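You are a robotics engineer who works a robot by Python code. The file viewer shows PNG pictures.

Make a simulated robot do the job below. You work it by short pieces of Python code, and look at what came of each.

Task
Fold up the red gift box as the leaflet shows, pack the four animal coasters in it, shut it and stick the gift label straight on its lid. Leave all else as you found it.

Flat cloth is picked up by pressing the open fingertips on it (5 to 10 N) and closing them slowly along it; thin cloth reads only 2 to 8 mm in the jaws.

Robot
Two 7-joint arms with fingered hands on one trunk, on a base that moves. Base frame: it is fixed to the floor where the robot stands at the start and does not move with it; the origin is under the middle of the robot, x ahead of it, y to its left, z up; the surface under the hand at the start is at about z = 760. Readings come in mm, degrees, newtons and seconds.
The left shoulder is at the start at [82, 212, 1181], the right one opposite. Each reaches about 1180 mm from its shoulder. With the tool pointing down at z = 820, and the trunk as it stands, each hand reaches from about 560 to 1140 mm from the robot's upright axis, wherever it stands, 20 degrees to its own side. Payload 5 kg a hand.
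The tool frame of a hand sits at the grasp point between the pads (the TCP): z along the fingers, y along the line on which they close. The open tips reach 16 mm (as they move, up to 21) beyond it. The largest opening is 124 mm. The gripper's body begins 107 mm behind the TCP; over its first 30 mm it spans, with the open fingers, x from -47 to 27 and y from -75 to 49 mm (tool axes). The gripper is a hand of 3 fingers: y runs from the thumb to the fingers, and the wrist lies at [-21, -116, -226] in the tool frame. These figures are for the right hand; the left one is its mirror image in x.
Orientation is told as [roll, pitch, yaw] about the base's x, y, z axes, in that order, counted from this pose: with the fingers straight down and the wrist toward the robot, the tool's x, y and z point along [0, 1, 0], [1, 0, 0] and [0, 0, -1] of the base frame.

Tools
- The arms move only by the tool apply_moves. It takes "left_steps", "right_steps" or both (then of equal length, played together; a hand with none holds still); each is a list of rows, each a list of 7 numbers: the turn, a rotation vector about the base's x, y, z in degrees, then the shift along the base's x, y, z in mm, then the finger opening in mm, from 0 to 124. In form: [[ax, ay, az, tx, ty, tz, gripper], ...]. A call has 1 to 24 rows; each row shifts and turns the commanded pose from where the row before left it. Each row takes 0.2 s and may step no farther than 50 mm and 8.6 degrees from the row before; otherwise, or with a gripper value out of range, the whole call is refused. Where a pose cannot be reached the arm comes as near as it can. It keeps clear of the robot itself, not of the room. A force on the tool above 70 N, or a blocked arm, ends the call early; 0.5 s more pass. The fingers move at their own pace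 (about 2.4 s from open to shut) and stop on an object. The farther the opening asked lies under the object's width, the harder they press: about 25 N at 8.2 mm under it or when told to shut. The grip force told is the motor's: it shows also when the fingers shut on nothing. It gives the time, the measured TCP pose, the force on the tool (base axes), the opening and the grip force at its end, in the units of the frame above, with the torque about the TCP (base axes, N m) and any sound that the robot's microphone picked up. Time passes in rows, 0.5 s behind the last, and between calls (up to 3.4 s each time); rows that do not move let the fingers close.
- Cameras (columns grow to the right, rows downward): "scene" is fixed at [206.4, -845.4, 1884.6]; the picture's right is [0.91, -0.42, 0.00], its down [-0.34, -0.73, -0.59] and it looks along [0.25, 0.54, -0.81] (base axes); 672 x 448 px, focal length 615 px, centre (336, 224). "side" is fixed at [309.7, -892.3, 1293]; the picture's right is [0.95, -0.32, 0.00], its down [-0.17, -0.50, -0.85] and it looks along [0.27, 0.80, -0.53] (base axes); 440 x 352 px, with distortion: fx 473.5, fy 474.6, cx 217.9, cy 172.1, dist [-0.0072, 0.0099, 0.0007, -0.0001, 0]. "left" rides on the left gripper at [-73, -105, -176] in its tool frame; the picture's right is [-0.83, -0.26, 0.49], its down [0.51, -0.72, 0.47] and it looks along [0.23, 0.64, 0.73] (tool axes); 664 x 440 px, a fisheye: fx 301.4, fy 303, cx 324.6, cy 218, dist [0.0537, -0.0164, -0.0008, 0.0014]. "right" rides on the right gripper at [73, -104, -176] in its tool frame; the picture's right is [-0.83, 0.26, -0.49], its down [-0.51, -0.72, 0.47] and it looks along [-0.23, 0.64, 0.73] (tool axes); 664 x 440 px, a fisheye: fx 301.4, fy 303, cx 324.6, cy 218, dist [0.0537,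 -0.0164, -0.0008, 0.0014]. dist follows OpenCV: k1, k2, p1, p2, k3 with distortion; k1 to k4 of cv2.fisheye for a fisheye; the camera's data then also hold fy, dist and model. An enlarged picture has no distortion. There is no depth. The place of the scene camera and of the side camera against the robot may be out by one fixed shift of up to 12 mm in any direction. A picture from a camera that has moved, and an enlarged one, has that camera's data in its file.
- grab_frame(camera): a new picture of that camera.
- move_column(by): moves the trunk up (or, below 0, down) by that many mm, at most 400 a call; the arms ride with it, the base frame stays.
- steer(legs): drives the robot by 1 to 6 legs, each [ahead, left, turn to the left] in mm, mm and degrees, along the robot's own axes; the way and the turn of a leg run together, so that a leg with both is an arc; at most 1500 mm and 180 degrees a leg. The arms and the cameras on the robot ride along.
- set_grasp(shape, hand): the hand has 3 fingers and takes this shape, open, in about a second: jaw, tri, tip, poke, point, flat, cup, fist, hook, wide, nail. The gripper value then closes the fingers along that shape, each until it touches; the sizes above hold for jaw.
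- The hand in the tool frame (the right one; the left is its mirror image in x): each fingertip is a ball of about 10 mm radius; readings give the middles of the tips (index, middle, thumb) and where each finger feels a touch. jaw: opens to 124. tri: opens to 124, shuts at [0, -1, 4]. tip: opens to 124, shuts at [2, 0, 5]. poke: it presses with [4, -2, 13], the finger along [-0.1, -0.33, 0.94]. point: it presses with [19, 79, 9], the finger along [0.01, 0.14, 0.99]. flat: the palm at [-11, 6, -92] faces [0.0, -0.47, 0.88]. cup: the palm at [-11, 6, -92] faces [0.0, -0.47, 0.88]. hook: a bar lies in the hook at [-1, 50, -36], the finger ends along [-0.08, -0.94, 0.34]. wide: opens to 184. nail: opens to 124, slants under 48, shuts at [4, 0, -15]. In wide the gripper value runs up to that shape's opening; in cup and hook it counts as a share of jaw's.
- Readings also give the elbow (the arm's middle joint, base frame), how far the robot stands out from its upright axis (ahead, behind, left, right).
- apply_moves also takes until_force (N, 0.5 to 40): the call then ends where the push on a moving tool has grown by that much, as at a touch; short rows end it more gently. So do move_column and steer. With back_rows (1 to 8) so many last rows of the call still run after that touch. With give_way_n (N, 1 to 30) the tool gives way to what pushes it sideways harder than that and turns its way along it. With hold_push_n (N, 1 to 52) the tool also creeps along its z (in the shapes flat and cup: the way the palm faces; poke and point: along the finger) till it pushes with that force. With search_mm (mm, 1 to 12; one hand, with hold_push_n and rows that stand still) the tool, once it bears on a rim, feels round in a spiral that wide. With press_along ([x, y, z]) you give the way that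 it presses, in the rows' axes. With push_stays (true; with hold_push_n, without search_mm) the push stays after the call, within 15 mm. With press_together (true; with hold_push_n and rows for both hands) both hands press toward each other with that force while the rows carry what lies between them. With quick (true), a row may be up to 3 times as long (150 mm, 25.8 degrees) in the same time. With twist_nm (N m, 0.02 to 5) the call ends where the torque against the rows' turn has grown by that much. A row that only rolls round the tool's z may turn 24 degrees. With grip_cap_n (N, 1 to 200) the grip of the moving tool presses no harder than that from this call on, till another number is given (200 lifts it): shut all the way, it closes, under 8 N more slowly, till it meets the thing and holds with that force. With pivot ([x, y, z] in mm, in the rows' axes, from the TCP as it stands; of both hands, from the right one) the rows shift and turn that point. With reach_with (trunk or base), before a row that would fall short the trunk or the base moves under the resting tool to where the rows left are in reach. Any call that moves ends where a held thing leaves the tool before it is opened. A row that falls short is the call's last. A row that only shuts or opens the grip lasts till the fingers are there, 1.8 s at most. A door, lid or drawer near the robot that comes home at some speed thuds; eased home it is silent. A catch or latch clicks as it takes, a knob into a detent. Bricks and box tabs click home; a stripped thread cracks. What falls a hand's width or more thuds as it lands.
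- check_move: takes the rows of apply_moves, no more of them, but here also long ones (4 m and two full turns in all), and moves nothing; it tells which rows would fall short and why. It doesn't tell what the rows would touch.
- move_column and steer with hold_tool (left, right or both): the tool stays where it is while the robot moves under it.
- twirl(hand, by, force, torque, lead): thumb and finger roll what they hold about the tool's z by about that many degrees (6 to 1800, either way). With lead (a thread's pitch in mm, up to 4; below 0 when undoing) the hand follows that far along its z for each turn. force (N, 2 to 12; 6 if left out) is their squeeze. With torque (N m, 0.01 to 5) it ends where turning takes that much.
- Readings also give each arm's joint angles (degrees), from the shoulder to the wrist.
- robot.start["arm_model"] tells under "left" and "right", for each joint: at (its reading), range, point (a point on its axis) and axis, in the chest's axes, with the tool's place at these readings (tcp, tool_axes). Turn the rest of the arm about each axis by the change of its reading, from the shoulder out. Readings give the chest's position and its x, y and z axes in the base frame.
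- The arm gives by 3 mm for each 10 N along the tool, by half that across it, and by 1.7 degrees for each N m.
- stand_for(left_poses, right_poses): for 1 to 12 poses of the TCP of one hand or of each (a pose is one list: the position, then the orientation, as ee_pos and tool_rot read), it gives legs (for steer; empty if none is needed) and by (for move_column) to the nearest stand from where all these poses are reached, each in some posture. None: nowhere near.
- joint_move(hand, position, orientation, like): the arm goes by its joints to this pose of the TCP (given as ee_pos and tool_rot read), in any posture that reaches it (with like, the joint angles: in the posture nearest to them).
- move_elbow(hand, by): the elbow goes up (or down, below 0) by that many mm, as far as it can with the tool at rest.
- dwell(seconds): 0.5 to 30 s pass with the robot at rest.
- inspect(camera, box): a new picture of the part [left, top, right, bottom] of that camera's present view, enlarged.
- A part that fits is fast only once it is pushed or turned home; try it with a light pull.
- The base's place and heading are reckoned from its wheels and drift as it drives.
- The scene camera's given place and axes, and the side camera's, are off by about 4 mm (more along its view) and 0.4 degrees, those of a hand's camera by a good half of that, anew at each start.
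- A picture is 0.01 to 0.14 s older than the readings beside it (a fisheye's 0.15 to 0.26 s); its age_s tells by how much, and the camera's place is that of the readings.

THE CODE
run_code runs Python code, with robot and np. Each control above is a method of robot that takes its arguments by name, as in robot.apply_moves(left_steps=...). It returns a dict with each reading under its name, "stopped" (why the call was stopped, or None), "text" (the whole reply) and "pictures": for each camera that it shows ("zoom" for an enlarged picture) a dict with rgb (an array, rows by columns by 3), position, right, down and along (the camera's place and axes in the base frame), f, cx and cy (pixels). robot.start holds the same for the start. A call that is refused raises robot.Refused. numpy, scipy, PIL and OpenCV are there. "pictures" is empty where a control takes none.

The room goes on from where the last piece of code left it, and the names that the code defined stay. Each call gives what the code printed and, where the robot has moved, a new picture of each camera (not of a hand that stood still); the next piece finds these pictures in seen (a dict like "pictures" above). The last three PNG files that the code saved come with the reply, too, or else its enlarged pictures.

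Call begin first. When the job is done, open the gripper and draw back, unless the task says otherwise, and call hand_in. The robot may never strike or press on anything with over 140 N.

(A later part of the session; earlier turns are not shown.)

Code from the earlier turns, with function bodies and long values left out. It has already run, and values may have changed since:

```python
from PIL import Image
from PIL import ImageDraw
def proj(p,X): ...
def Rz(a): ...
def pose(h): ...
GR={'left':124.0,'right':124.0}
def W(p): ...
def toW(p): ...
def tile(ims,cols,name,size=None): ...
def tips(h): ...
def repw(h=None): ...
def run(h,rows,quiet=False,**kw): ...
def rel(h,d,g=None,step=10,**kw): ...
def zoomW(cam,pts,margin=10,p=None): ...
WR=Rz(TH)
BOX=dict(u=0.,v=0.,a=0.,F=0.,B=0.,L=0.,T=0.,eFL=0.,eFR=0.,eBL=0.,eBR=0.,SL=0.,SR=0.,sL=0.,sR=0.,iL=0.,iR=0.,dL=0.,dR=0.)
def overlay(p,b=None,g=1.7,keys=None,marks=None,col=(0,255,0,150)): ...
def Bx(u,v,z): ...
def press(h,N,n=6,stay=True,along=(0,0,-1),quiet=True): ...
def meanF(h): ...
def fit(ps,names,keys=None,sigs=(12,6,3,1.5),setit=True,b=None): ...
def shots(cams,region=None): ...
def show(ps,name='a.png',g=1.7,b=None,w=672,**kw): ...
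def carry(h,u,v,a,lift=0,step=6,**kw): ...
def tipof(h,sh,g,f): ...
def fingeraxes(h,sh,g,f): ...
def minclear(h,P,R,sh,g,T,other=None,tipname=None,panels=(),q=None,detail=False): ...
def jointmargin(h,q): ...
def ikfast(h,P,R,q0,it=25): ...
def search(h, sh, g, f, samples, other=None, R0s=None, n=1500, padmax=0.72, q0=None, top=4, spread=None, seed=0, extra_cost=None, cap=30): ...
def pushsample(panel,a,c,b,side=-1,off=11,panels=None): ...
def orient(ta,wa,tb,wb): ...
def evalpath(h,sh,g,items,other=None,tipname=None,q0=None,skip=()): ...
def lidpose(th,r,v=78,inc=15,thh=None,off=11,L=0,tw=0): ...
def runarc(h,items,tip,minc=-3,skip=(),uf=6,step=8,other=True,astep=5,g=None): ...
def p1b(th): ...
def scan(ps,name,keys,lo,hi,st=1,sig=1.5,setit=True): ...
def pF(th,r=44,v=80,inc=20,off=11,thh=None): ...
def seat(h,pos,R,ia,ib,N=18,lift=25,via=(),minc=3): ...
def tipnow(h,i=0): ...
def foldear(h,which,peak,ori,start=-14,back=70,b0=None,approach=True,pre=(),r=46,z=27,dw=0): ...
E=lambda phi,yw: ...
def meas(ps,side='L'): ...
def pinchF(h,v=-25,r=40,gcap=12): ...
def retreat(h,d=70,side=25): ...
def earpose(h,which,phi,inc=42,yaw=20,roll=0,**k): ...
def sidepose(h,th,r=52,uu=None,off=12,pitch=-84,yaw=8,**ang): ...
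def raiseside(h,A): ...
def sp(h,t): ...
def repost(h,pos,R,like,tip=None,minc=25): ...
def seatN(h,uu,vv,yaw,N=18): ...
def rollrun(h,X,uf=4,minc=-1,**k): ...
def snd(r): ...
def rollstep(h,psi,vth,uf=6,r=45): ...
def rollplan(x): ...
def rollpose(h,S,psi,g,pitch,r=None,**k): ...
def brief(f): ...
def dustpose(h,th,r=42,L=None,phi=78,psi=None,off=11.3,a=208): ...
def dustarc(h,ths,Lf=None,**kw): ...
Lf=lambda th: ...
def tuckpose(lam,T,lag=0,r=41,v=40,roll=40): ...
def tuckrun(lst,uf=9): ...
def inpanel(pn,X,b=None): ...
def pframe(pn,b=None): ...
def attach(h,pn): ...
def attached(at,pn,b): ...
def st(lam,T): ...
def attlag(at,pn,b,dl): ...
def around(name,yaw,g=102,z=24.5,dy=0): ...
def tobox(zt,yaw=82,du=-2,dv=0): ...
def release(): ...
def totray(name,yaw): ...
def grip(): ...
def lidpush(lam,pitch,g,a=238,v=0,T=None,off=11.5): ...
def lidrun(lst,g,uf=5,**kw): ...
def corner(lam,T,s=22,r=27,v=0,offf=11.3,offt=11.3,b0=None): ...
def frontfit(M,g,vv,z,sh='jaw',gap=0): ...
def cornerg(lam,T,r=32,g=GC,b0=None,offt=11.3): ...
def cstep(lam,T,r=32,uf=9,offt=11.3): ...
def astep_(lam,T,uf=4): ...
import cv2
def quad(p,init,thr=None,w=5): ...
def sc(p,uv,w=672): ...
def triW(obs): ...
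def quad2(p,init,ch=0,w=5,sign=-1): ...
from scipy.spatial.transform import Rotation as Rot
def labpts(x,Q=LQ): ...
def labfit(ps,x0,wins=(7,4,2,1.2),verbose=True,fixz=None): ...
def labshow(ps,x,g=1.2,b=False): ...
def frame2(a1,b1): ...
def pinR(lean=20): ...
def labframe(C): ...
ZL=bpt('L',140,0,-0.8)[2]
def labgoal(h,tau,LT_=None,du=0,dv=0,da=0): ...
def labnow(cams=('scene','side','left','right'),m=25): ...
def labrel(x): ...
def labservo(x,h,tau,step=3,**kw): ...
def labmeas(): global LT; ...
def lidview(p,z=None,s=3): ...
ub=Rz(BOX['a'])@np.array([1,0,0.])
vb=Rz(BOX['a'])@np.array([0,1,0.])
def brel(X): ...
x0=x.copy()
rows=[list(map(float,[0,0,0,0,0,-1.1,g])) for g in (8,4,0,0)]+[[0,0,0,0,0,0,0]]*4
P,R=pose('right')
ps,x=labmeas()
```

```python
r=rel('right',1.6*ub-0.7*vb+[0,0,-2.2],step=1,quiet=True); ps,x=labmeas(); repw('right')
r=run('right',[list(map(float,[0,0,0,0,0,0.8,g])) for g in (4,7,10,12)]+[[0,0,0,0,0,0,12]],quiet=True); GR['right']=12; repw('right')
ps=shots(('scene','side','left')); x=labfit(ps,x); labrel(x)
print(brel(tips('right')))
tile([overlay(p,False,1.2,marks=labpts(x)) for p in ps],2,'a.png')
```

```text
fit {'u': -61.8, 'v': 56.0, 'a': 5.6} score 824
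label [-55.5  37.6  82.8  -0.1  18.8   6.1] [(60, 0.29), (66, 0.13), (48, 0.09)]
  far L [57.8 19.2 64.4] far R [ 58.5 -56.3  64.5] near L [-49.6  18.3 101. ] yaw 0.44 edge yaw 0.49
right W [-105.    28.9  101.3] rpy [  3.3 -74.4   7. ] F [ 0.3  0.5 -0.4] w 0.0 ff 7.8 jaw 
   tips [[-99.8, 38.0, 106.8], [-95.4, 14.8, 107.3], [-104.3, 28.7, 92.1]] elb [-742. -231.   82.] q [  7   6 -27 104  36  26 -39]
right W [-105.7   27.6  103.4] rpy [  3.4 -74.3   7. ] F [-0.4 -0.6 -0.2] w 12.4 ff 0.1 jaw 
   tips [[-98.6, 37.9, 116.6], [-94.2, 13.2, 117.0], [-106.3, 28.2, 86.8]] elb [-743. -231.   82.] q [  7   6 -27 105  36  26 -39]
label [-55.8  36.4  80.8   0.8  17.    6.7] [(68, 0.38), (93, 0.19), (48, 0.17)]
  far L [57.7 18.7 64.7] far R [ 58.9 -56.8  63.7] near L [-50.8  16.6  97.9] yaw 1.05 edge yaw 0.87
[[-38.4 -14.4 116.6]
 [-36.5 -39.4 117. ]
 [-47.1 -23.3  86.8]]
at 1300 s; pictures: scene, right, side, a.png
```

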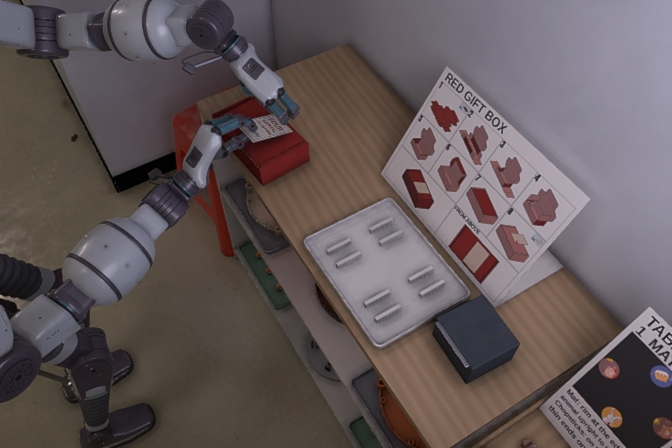

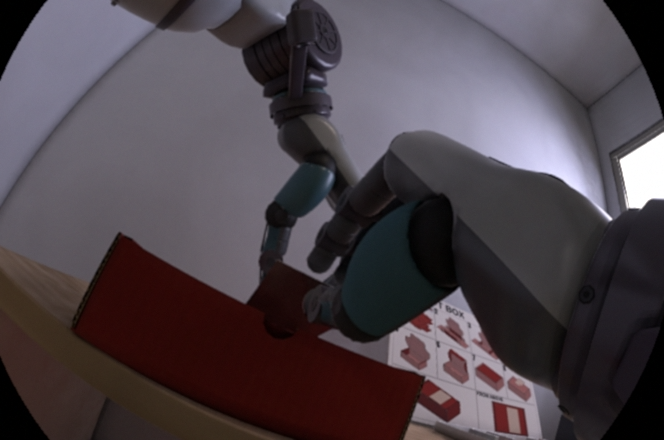

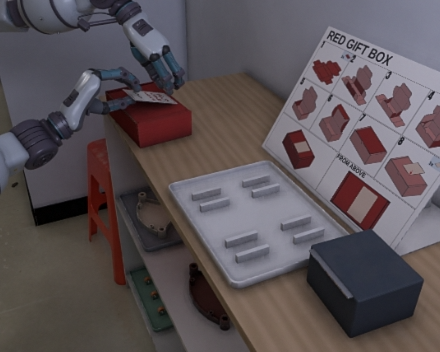

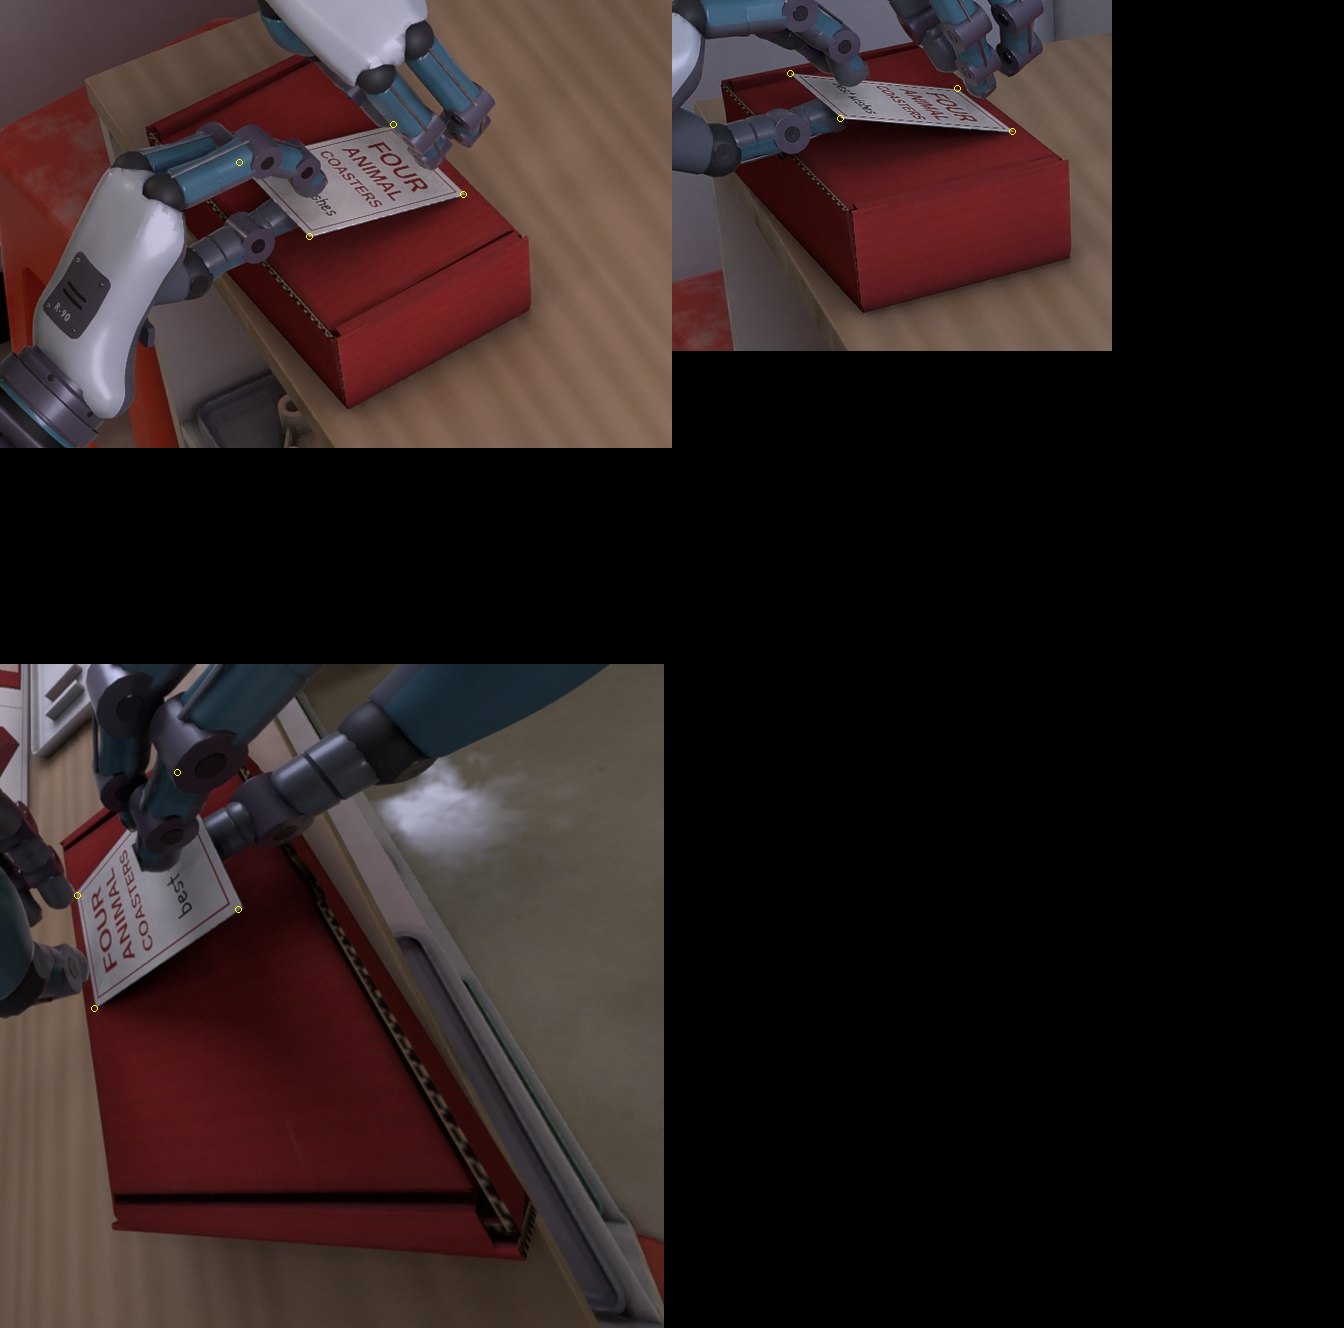

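```python
r=rel('right',-7*ub+1.8*vb,step=1.2,quiet=True); repw('right')
ps=shots(('scene','side','left')); x=labfit(ps,x); labrel(x)
print(brel(tips('right')))
tile([overlay(p,False,1.2,marks=labpts(x)) for p in ps],2,'a.png')
```

```text
right W [-112.8   29.7  104.8] rpy [  3.4 -74.3   7. ] F [ 0.5 -0.5 -0.5] w 12.4 ff 0.0 jaw 
   tips [[-105.7, 40.1, 118.0], [-101.3, 15.3, 118.4], [-113.4, 30.3, 88.2]] elb [-752. -229.   85.] q [  6   6 -27 105  36  26 -39]
label [-57.2  37.3  80.5   0.8  16.6   5.6] [(67, 0.39), (91, 0.16), (48, 0.15)]
  far L [57.3 18.6 64.8] far R [ 56.9 -56.9  63.7] near L [-51.5  18.7  97.2] yaw -0.06 edge yaw -0.30
[[-45.3 -11.6 118. ]
 [-43.4 -36.6 118.4]
 [-54.  -20.5  88.2]]
at 1302 s; pictures: scene, right, side, a.png
```

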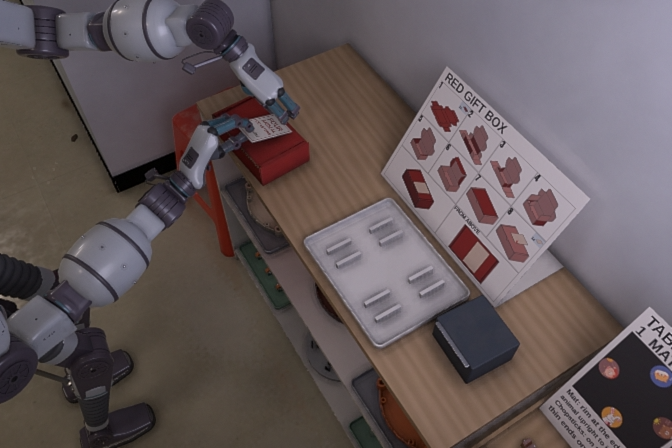

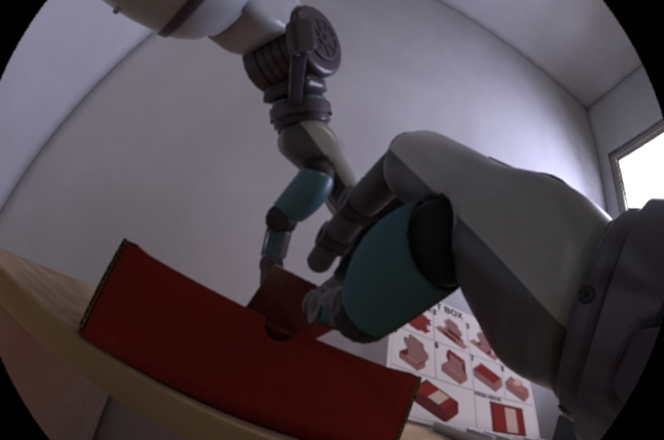

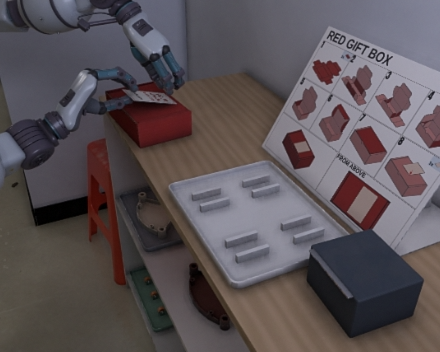

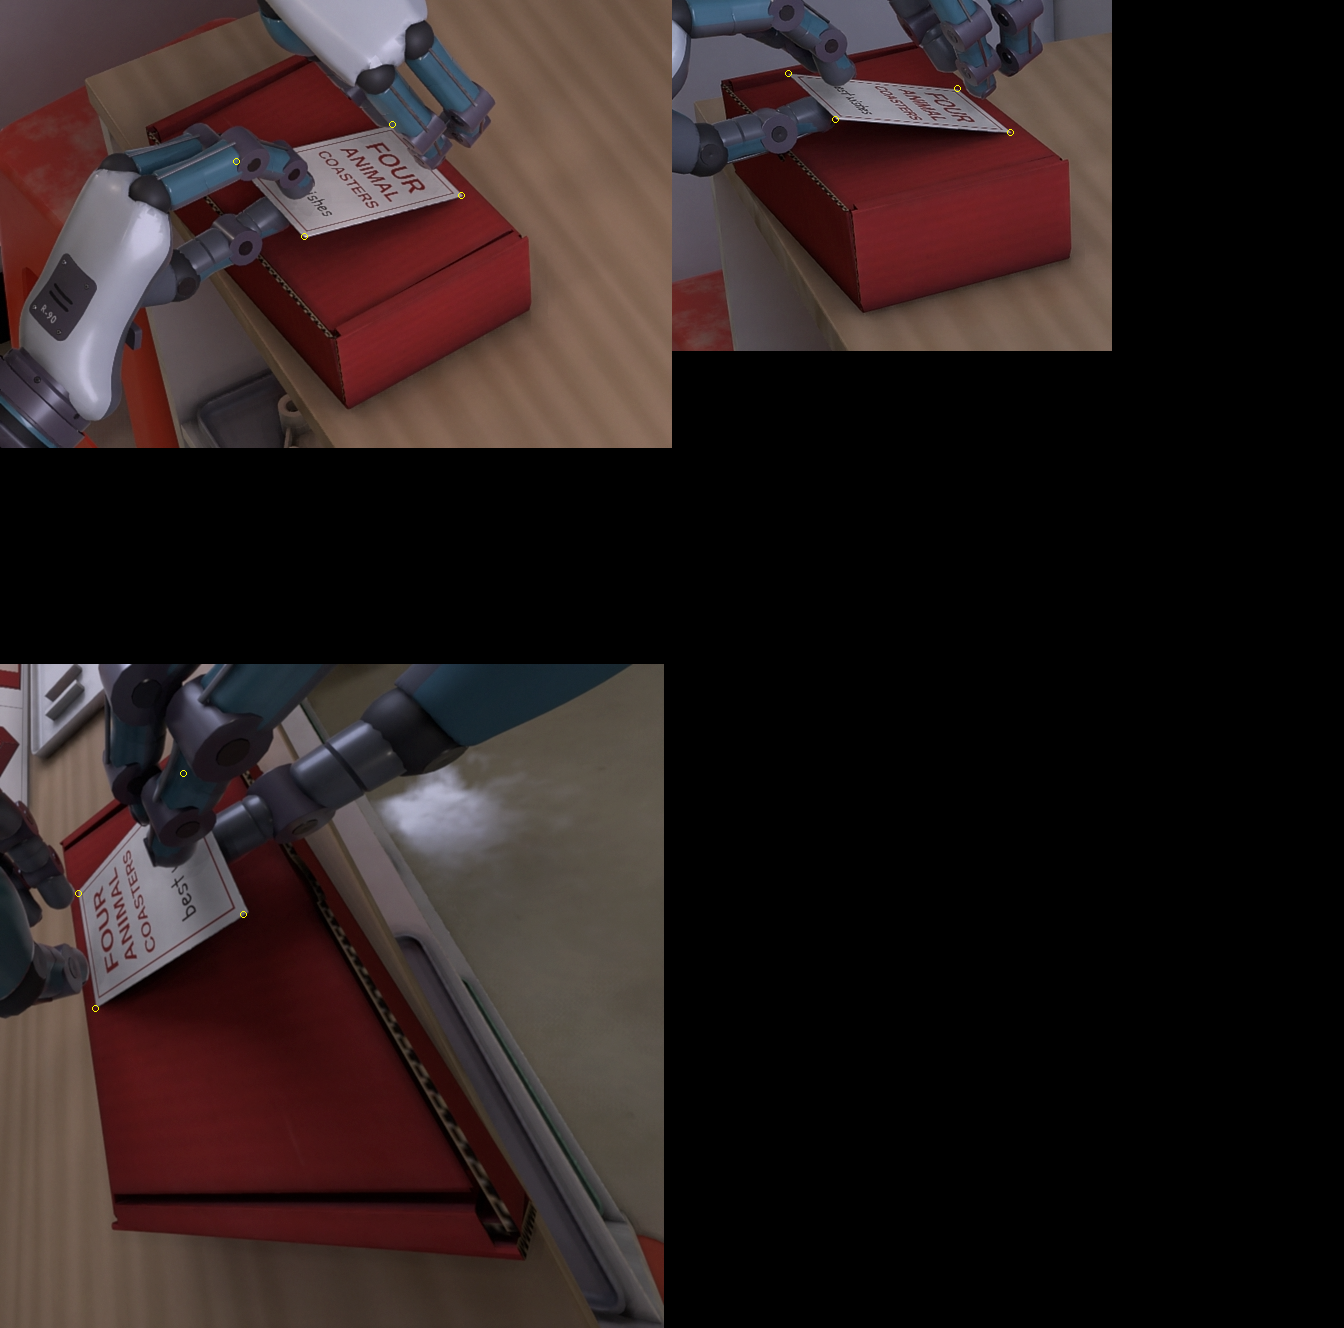

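```python
r=rel('right',-32*ub+[0,0,-1.0],step=2.7,quiet=True); repw('right'); print(snd(r))
ps=shots(('scene','side','left'))
x=labfit(ps,[*Bx(0,-19.8,ZL),0,0,BOX['a']]); labrel(x)
tile([overlay(p,False,1.2,marks=labpts(x)) for p in ps]+[lidview(ps[0])],2,'a.png')
```

```text
right W [-142.7   24.9  102.7] rpy [  3.3 -74.3   7.1] F [-0.6  0.1  0.2] w 12.4 ff 0.1 jaw 
   tips [[-135.6, 35.2, 115.9], [-131.2, 10.5, 116.3], [-143.3, 25.4, 86.1]] elb [-777. -240.   88.] q [  2   7 -28 108  35  27 -39]
{}
label [-56.2  36.6  62.3   0.8  -2.2   6.4] [(73, 0.43), (96, 0.13), (47, 0.08)]
  far L [59.8 18.7 65. ] far R [ 60.8 -56.8  64. ] near L [-53.6  17.2  60.6] yaw 0.76 edge yaw 0.79
at 1304 s; pictures: scene, right, side, a.png
```

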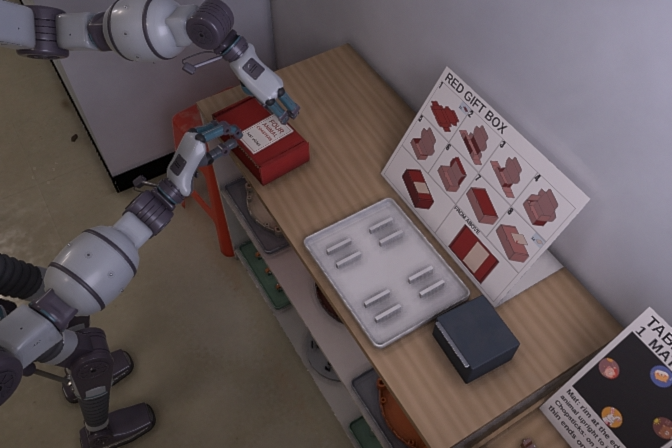

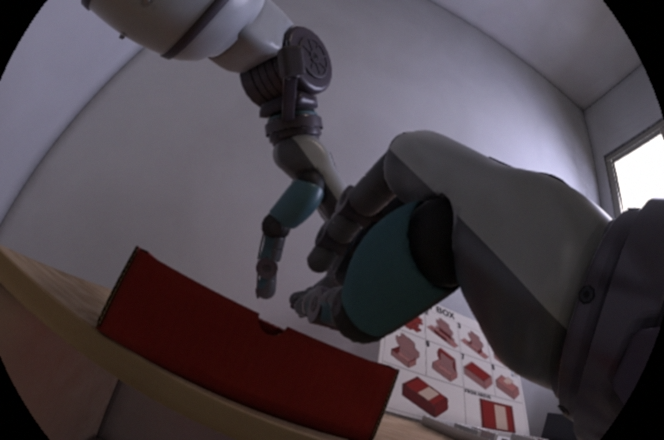

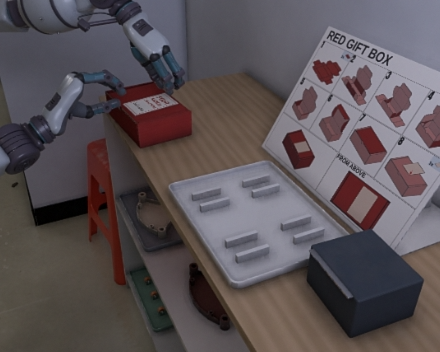

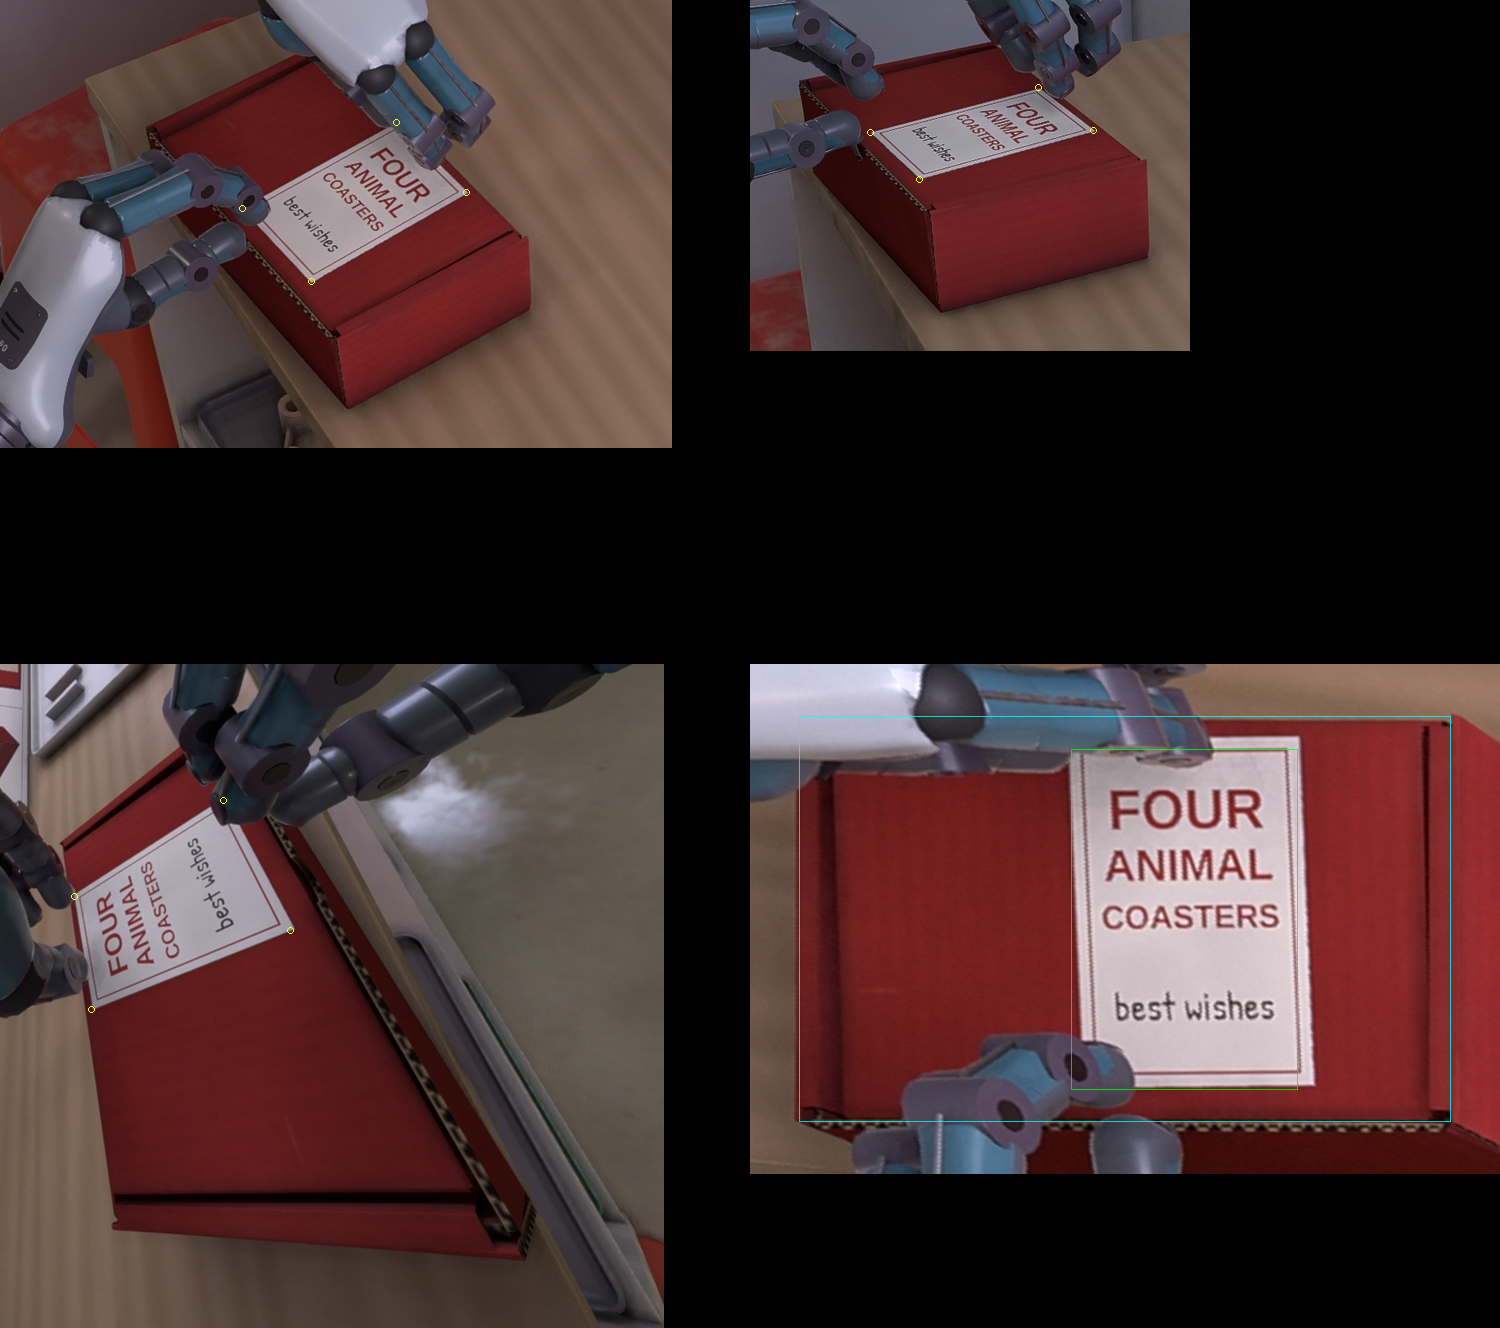

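```python
r=rel('right',-45*ub+[0,0,25],step=15,quiet=True); repw('right')
r=rel('left',[0,0,70],step=20,quiet=True); repw('left')
C=np.array([Bx(u,v,64) for u in (-75,75) for v in (-115,115)])
ps=[zoomW(c,C,margin=6) for c in ('scene','side','left')]
fit(ps,['u','v','a','B','L','F'],sigs=(3,1.5))
x=labfit(ps,x); labrel(x)
def lidview2(p,x,s=3,g=1.5):
    n=Rot.from_euler('xyz',x[3:6],degrees=True).as_matrix()[:,2]
    us=np.arange(85,-85,-1/s); vs=np.arange(125,-125,-1/s); V,U=np.meshgrid(vs,us)
    X=np.stack([U,V,np.zeros_like(U)],-1)@Rz(BOX['a']).T+[BOX['u'],BOX['v'],0]
    X[...,2]=x[2]-((X[...,0]-x[0])*n[0]+(X[...,1]-x[1])*n[1])/n[2]
    uv=proj(p,W(X.reshape(-1,3))).reshape(U.shape+(2,)).astype(np.float32)
    im=cv2.remap(np.ascontiguousarray(p['rgb']),uv[...,0],uv[...,1],cv2.INTER_CUBIC)
    im=Image.fromarray(np.clip(im*g,0,255).astype(np.uint8)); d=ImageDraw.Draw(im,'RGBA')
    f=lambda u,v:((125-v)*s,(85-u)*s)
    for (u0,u1,v0,v1,c) in [(-67.5,67.5,-108.6,108.6,(0,255,255,200)),(-56.9,56.5,-57.5,17.9,(0,255,0,200))]:
        d.line([f(u0,v0),f(u1,v0),f(u1,v1),f(u0,v1),f(u0,v0)],fill=c)
    return im
tile([lidview2(p,x) for p in ps]+[overlay(ps[2],False,1.5)],2,'a.png')
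```

```text
right W [-188.5   22.2  128.7] rpy [  3.4 -74.3   7. ] F [-0.1 -0.8 -0.2] w 12.4 ff 0.0 jaw 
   tips [[-181.4, 32.6, 141.9], [-177.0, 7.8, 142.3], [-189.1, 22.8, 112.1]] elb [-823. -243.  102.] q [ -3   7 -28 115  34  26 -41]
left W [-12.8  40.8 169.9] rpy [ 19.4  -4.2 -75.1] F [ 0.3 -0.4 -0.5] w 24.2 ff 0.2 jaw 
   tips [[-13.2, 18.2, 164.2], [7.3, 24.4, 172.6], [-17.5, 62.7, 164.7]] elb [-384.  459.  239.] q [ 56  34 -41 110  53 -67 -30]
fit {'u': -60.3, 'v': 55.2, 'a': 5.4, 'B': 91.1, 'L': 90.7, 'F': 89.4} score 2467
label [-56.   35.7  62.8   0.8  -2.3   6.2] [(90, 0.31), (96, 0.23), (61, 0.33)]
  far L [58.6 18.8 65.6] far R [ 59.8 -56.7  64.6] near L [-54.8  17.   61.1] yaw 0.86 edge yaw 0.90
at 1307 s; pictures: scene, right, left, side, a.png
```

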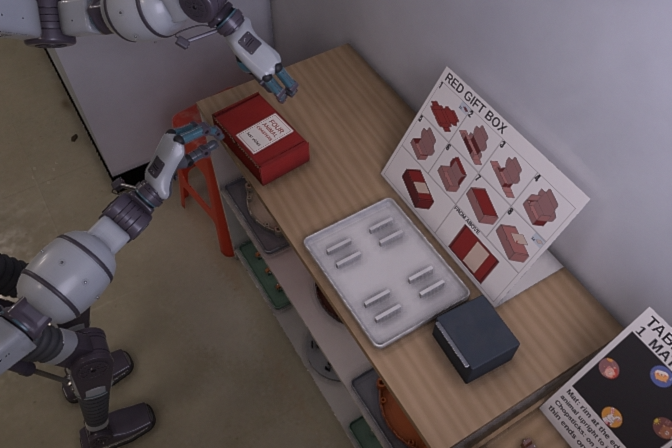

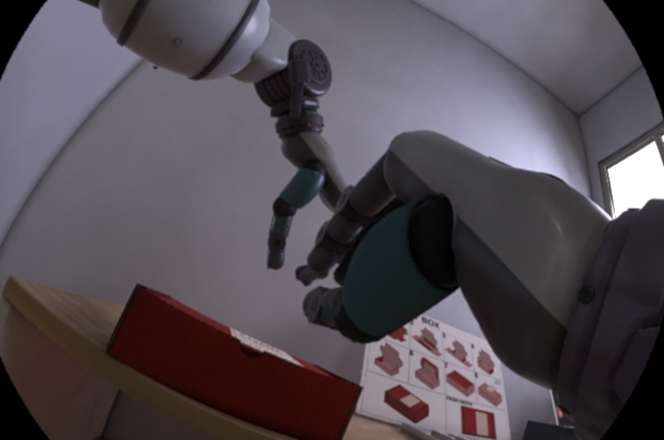

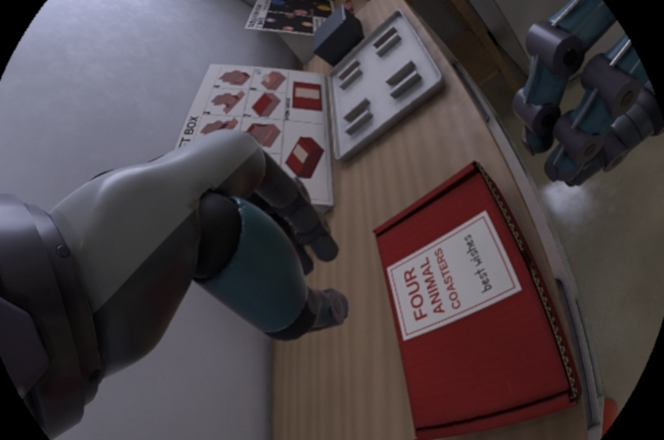

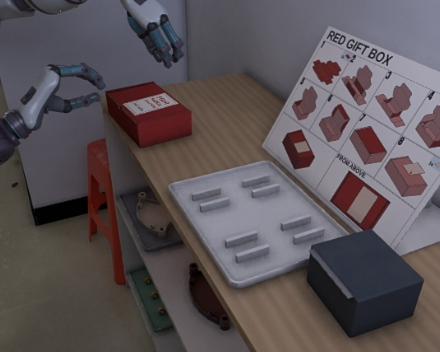

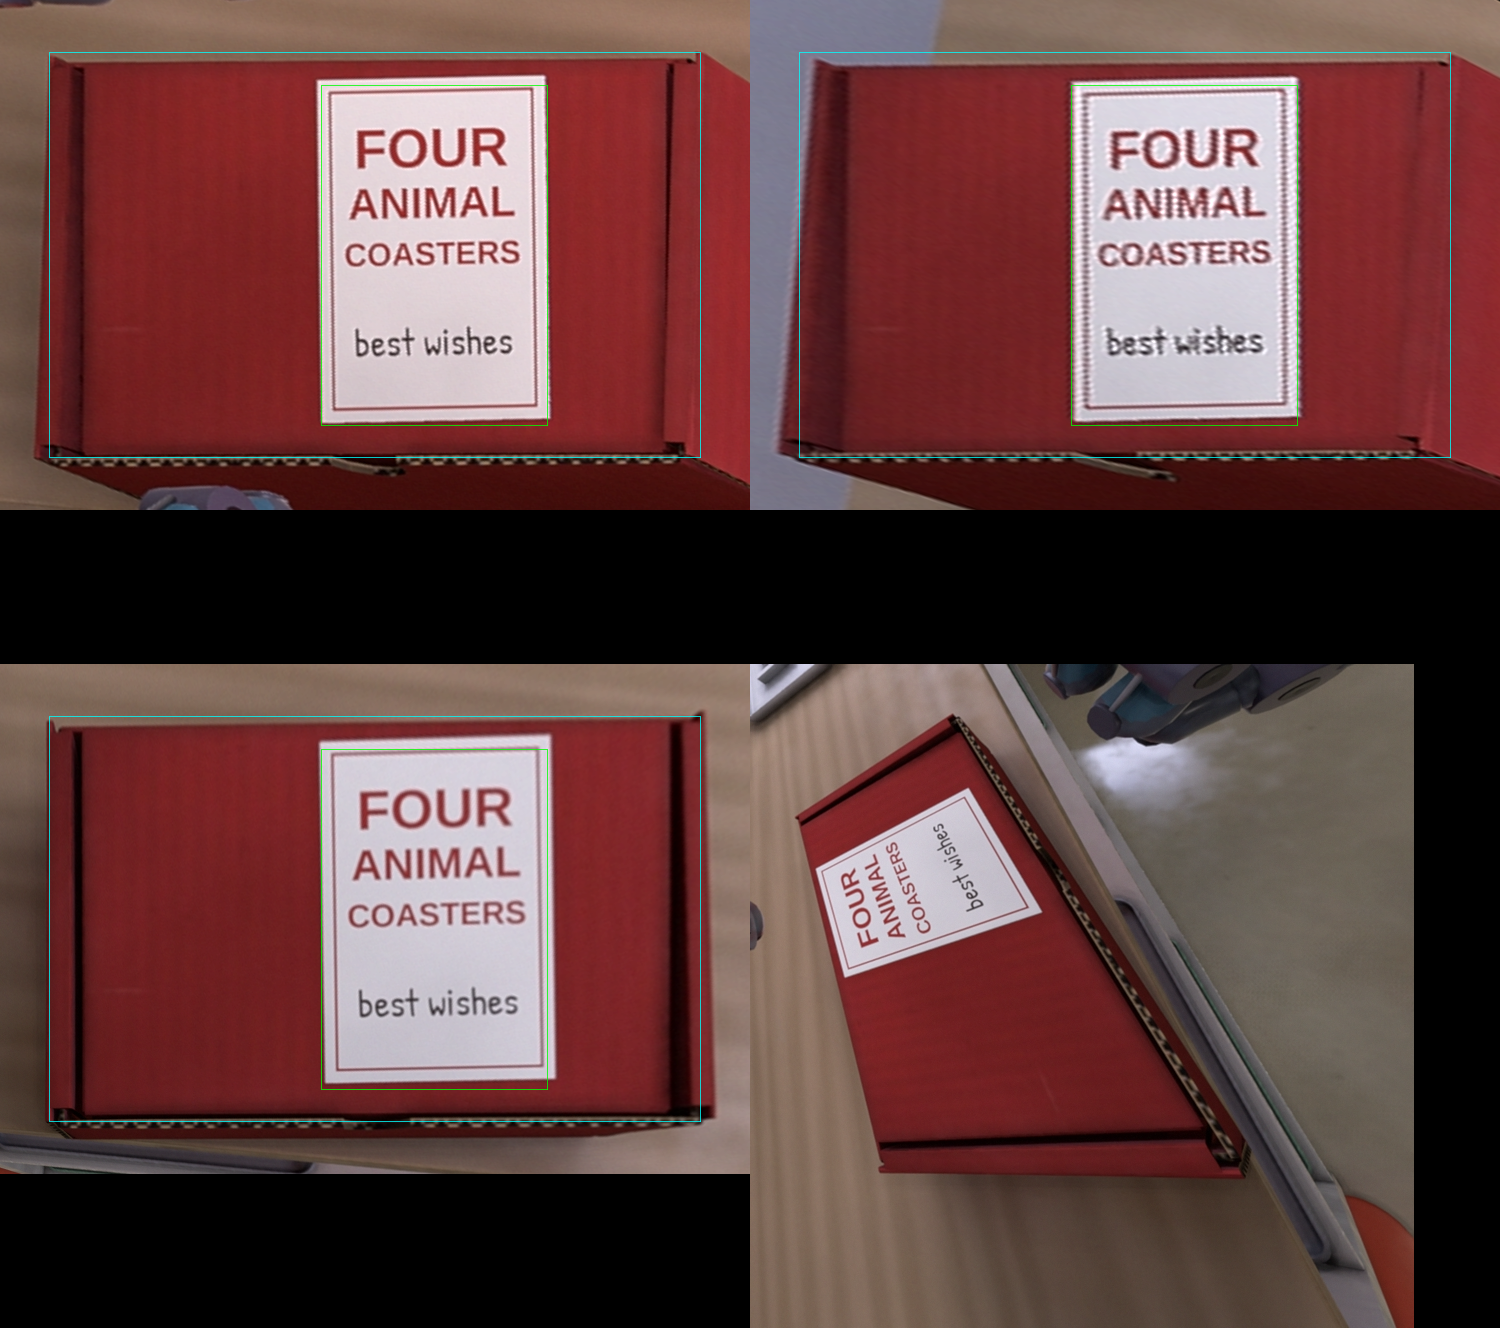

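```python
Rp=pinR() if True else None
def lidz(u): return 62.8+ (u-2)*np.tan(np.radians(2.3))
print(brel(tips('left')))
def tipmid(h):
    T=brel(tips(h)); return (T[0]+T[2])/2
def over(u,v,h=10):
    m=tipmid('left'); d=np.array([u,v,lidz(u)+12+h])-m
    return rel('left',d[0]*ub+d[1]*vb+[0,0,d[2]],step=15,quiet=True)
m=tipmid('left'); r=rel('left',(2-m[0])*ub+(-20-m[1])*vb,step=15,quiet=True)
r=over(2,-20,12); repw('left'); print(brel(tips('left')))
r=rel('left',[0,0,-18],step=1.5,quiet=True,until_force=1.5); print(r['stopped']); repw('left'); print(brel(tips('left')))
r=press('left',6,n=12,stay=False); repw('left'); print(snd(r), meanF('left'), brel(tips('left')))
ps=[zoomW(c,C,margin=6) for c in ('scene','side','left','right')]
tile([overlay(p,False,1.4) for p in ps],2,'a.png')
```

```text
[[ 43.5 -41.2 164.2]
 [ 64.4 -37.  172.6]
 [ 43.3   3.4 164.7]]
left W [-50.5  35.   87.5] rpy [ 19.3  -4.3 -75.1] F [-0.9 -0.6 -1.1] w 24.2 ff 0.1 jaw 
   tips [[-50.9, 12.5, 81.9], [-30.4, 18.6, 90.2], [-55.3, 56.9, 82.2]] elb [-432.  470.  210.] q [ 48  35 -44 111  48 -60 -31]
[[  5.4 -43.4  81.9]
 [ 26.3 -39.2  90.2]
 [  5.2   1.2  82.2]]
stopped in row 6 (left hand): the force on the tool changed by as much as was asked; the commanded pose now lies on the row's line, as far along as the tool got
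left W [-52.6  34.   82.5] rpy [ 19.4  -4.3 -75.1] F [ 0.6 -0.2  0.2] w 24.3 ff 0.1 jaw 
   tips [[-53.0, 11.5, 76.9], [-32.6, 17.7, 85.2], [-57.4, 55.9, 77.3]] elb [-432.  466.  212.] q [ 48  35 -44 110  48 -59 -31]
STOPPED stopped in row 6 (left hand): the force on the tool changed by as much as was asked; the commanded pose now lies on the row's line, as far along as the tool got
[[  3.2 -44.2  76.9]
 [ 24.1 -40.   85.2]
 [  3.    0.4  77.3]]
left W [-52.7  34.   82.3] rpy [ 19.6  -4.  -75. ] F [0.3 0.8 7.6] w 23.7 ff 0.1 jaw 
   tips [[-53.1, 11.5, 76.5], [-32.6, 17.7, 84.9], [-57.5, 55.9, 77.2]] elb [-432.  466.  212.] q [ 48  35 -44 110  47 -59 -31]
{'left_touch': [None, None, [-4.3, -27.6, 16.3]]} [0.9 0.2 7.1] [[  3.2 -44.1  76.4]
 [ 24.1 -39.8  84.8]
 [  3.    0.6  77.1]]
at 1315 s; pictures: scene, left, side, a.png
```

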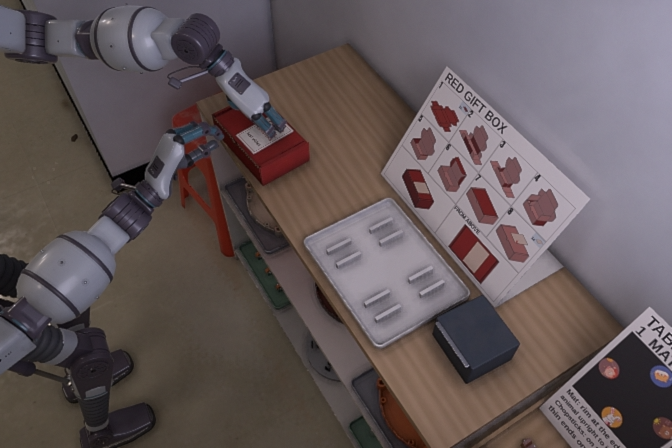

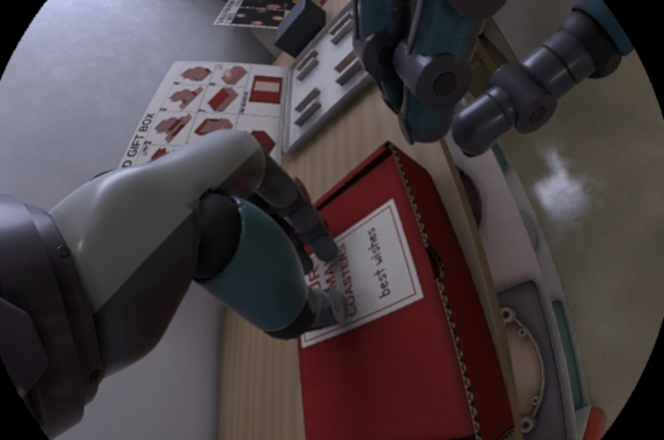

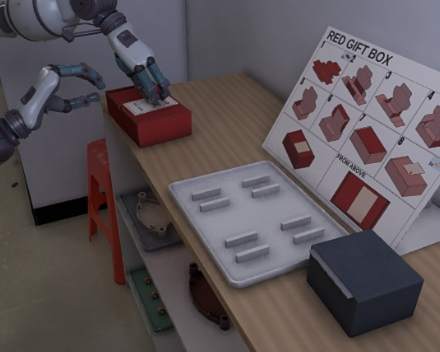

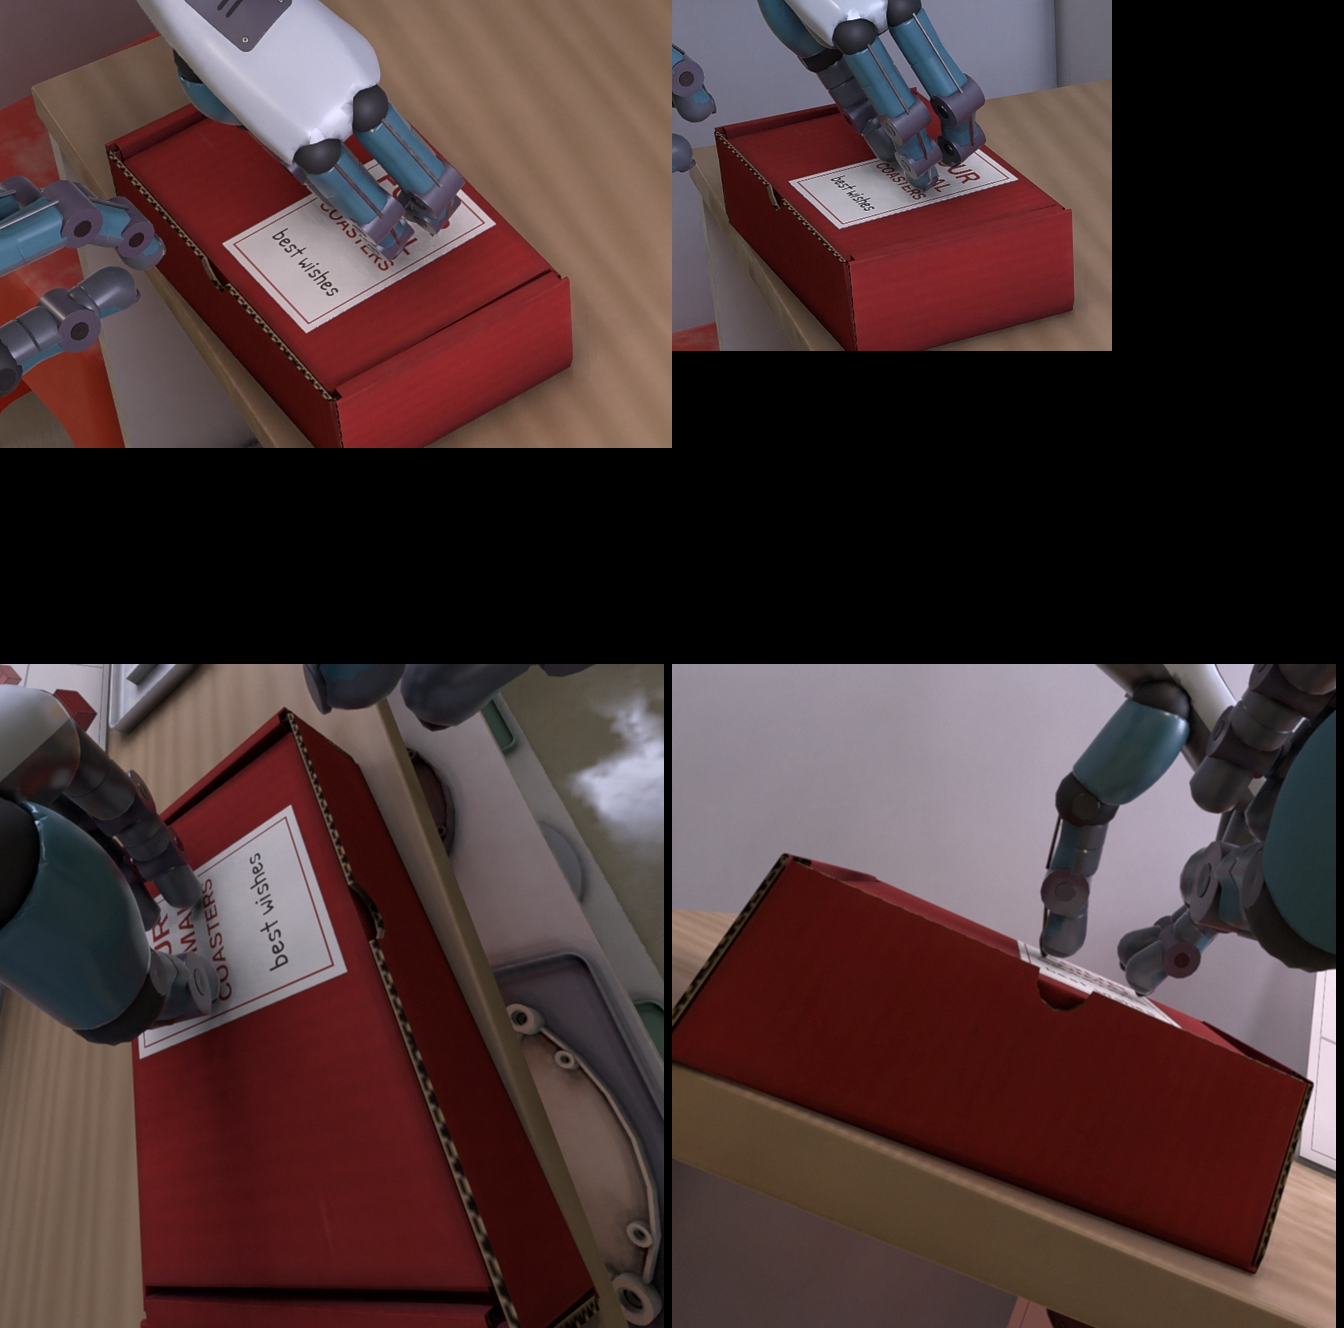

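```python
def pressat(k,u,v,N=7,n=8):
    m=brel(tips('left'))[k]; d=np.array([u,v,lidz(u)+14+8])-m
    rel('left',d[0]*ub+d[1]*vb+[0,0,d[2]],step=12,quiet=True)
    r=rel('left',[0,0,-15],step=1.5,quiet=True,until_force=2.0)
    r=press('left',N,n=n,stay=False)
    print((k,u,v),'at',brel(tips('left'))[k],'F',np.round(np.array(r.get('left_mean force',r['left_force']))@WR,1),snd(r))
    rel('left',[0,0,11],step=4,quiet=True)
r=rel('left',[0,0,11],step=4,quiet=True)
for (u,v) in [(2,-19),(44,-19),(44,6)]:
    pressat(2,u,v)
ps=[zoomW(c,C,margin=6) for c in ('scene','side','left')]
fit(ps,['u','v','a'],sigs=(3,1.5)); x=labfit(ps,x); labrel(x)
tile([overlay(p,False,1.4) for p in ps],2,'a.png')
```

```text
(2, 2, -19) at [  2.5 -18.1  77. ] F [-0.9  0.5  6.3] {'left_touch': [None, None, [-3.6, -27.2, 16.5]]}
(2, 44, -19) at [ 42.4 -16.9  79.5] F [-0.8  0.8  6.4] {'left_touch': [None, None, [-4.5, -27.1, 17.0]]}
(2, 44, 6) at [44.2  5.9 79.9] F [-0.7 -0.3  6.4] {'left_touch': [[-12.8, 22.7, 16.2], None, [-4.3, -25.3, 16.3]]}
fit {'u': -61.2, 'v': 56.1, 'a': 5.5} score 2125
label [-56.6  36.   62.7   0.8  -2.3   6.2] [(77, 0.22), (80, 0.24), (33, 0.08)]
  far L [58.8 18.1 65.5] far R [ 59.8 -57.4  64.4] near L [-54.6  16.6  61. ] yaw 0.75 edge yaw 0.78
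at 1333 s; pictures: scene, left, side, a.png
```

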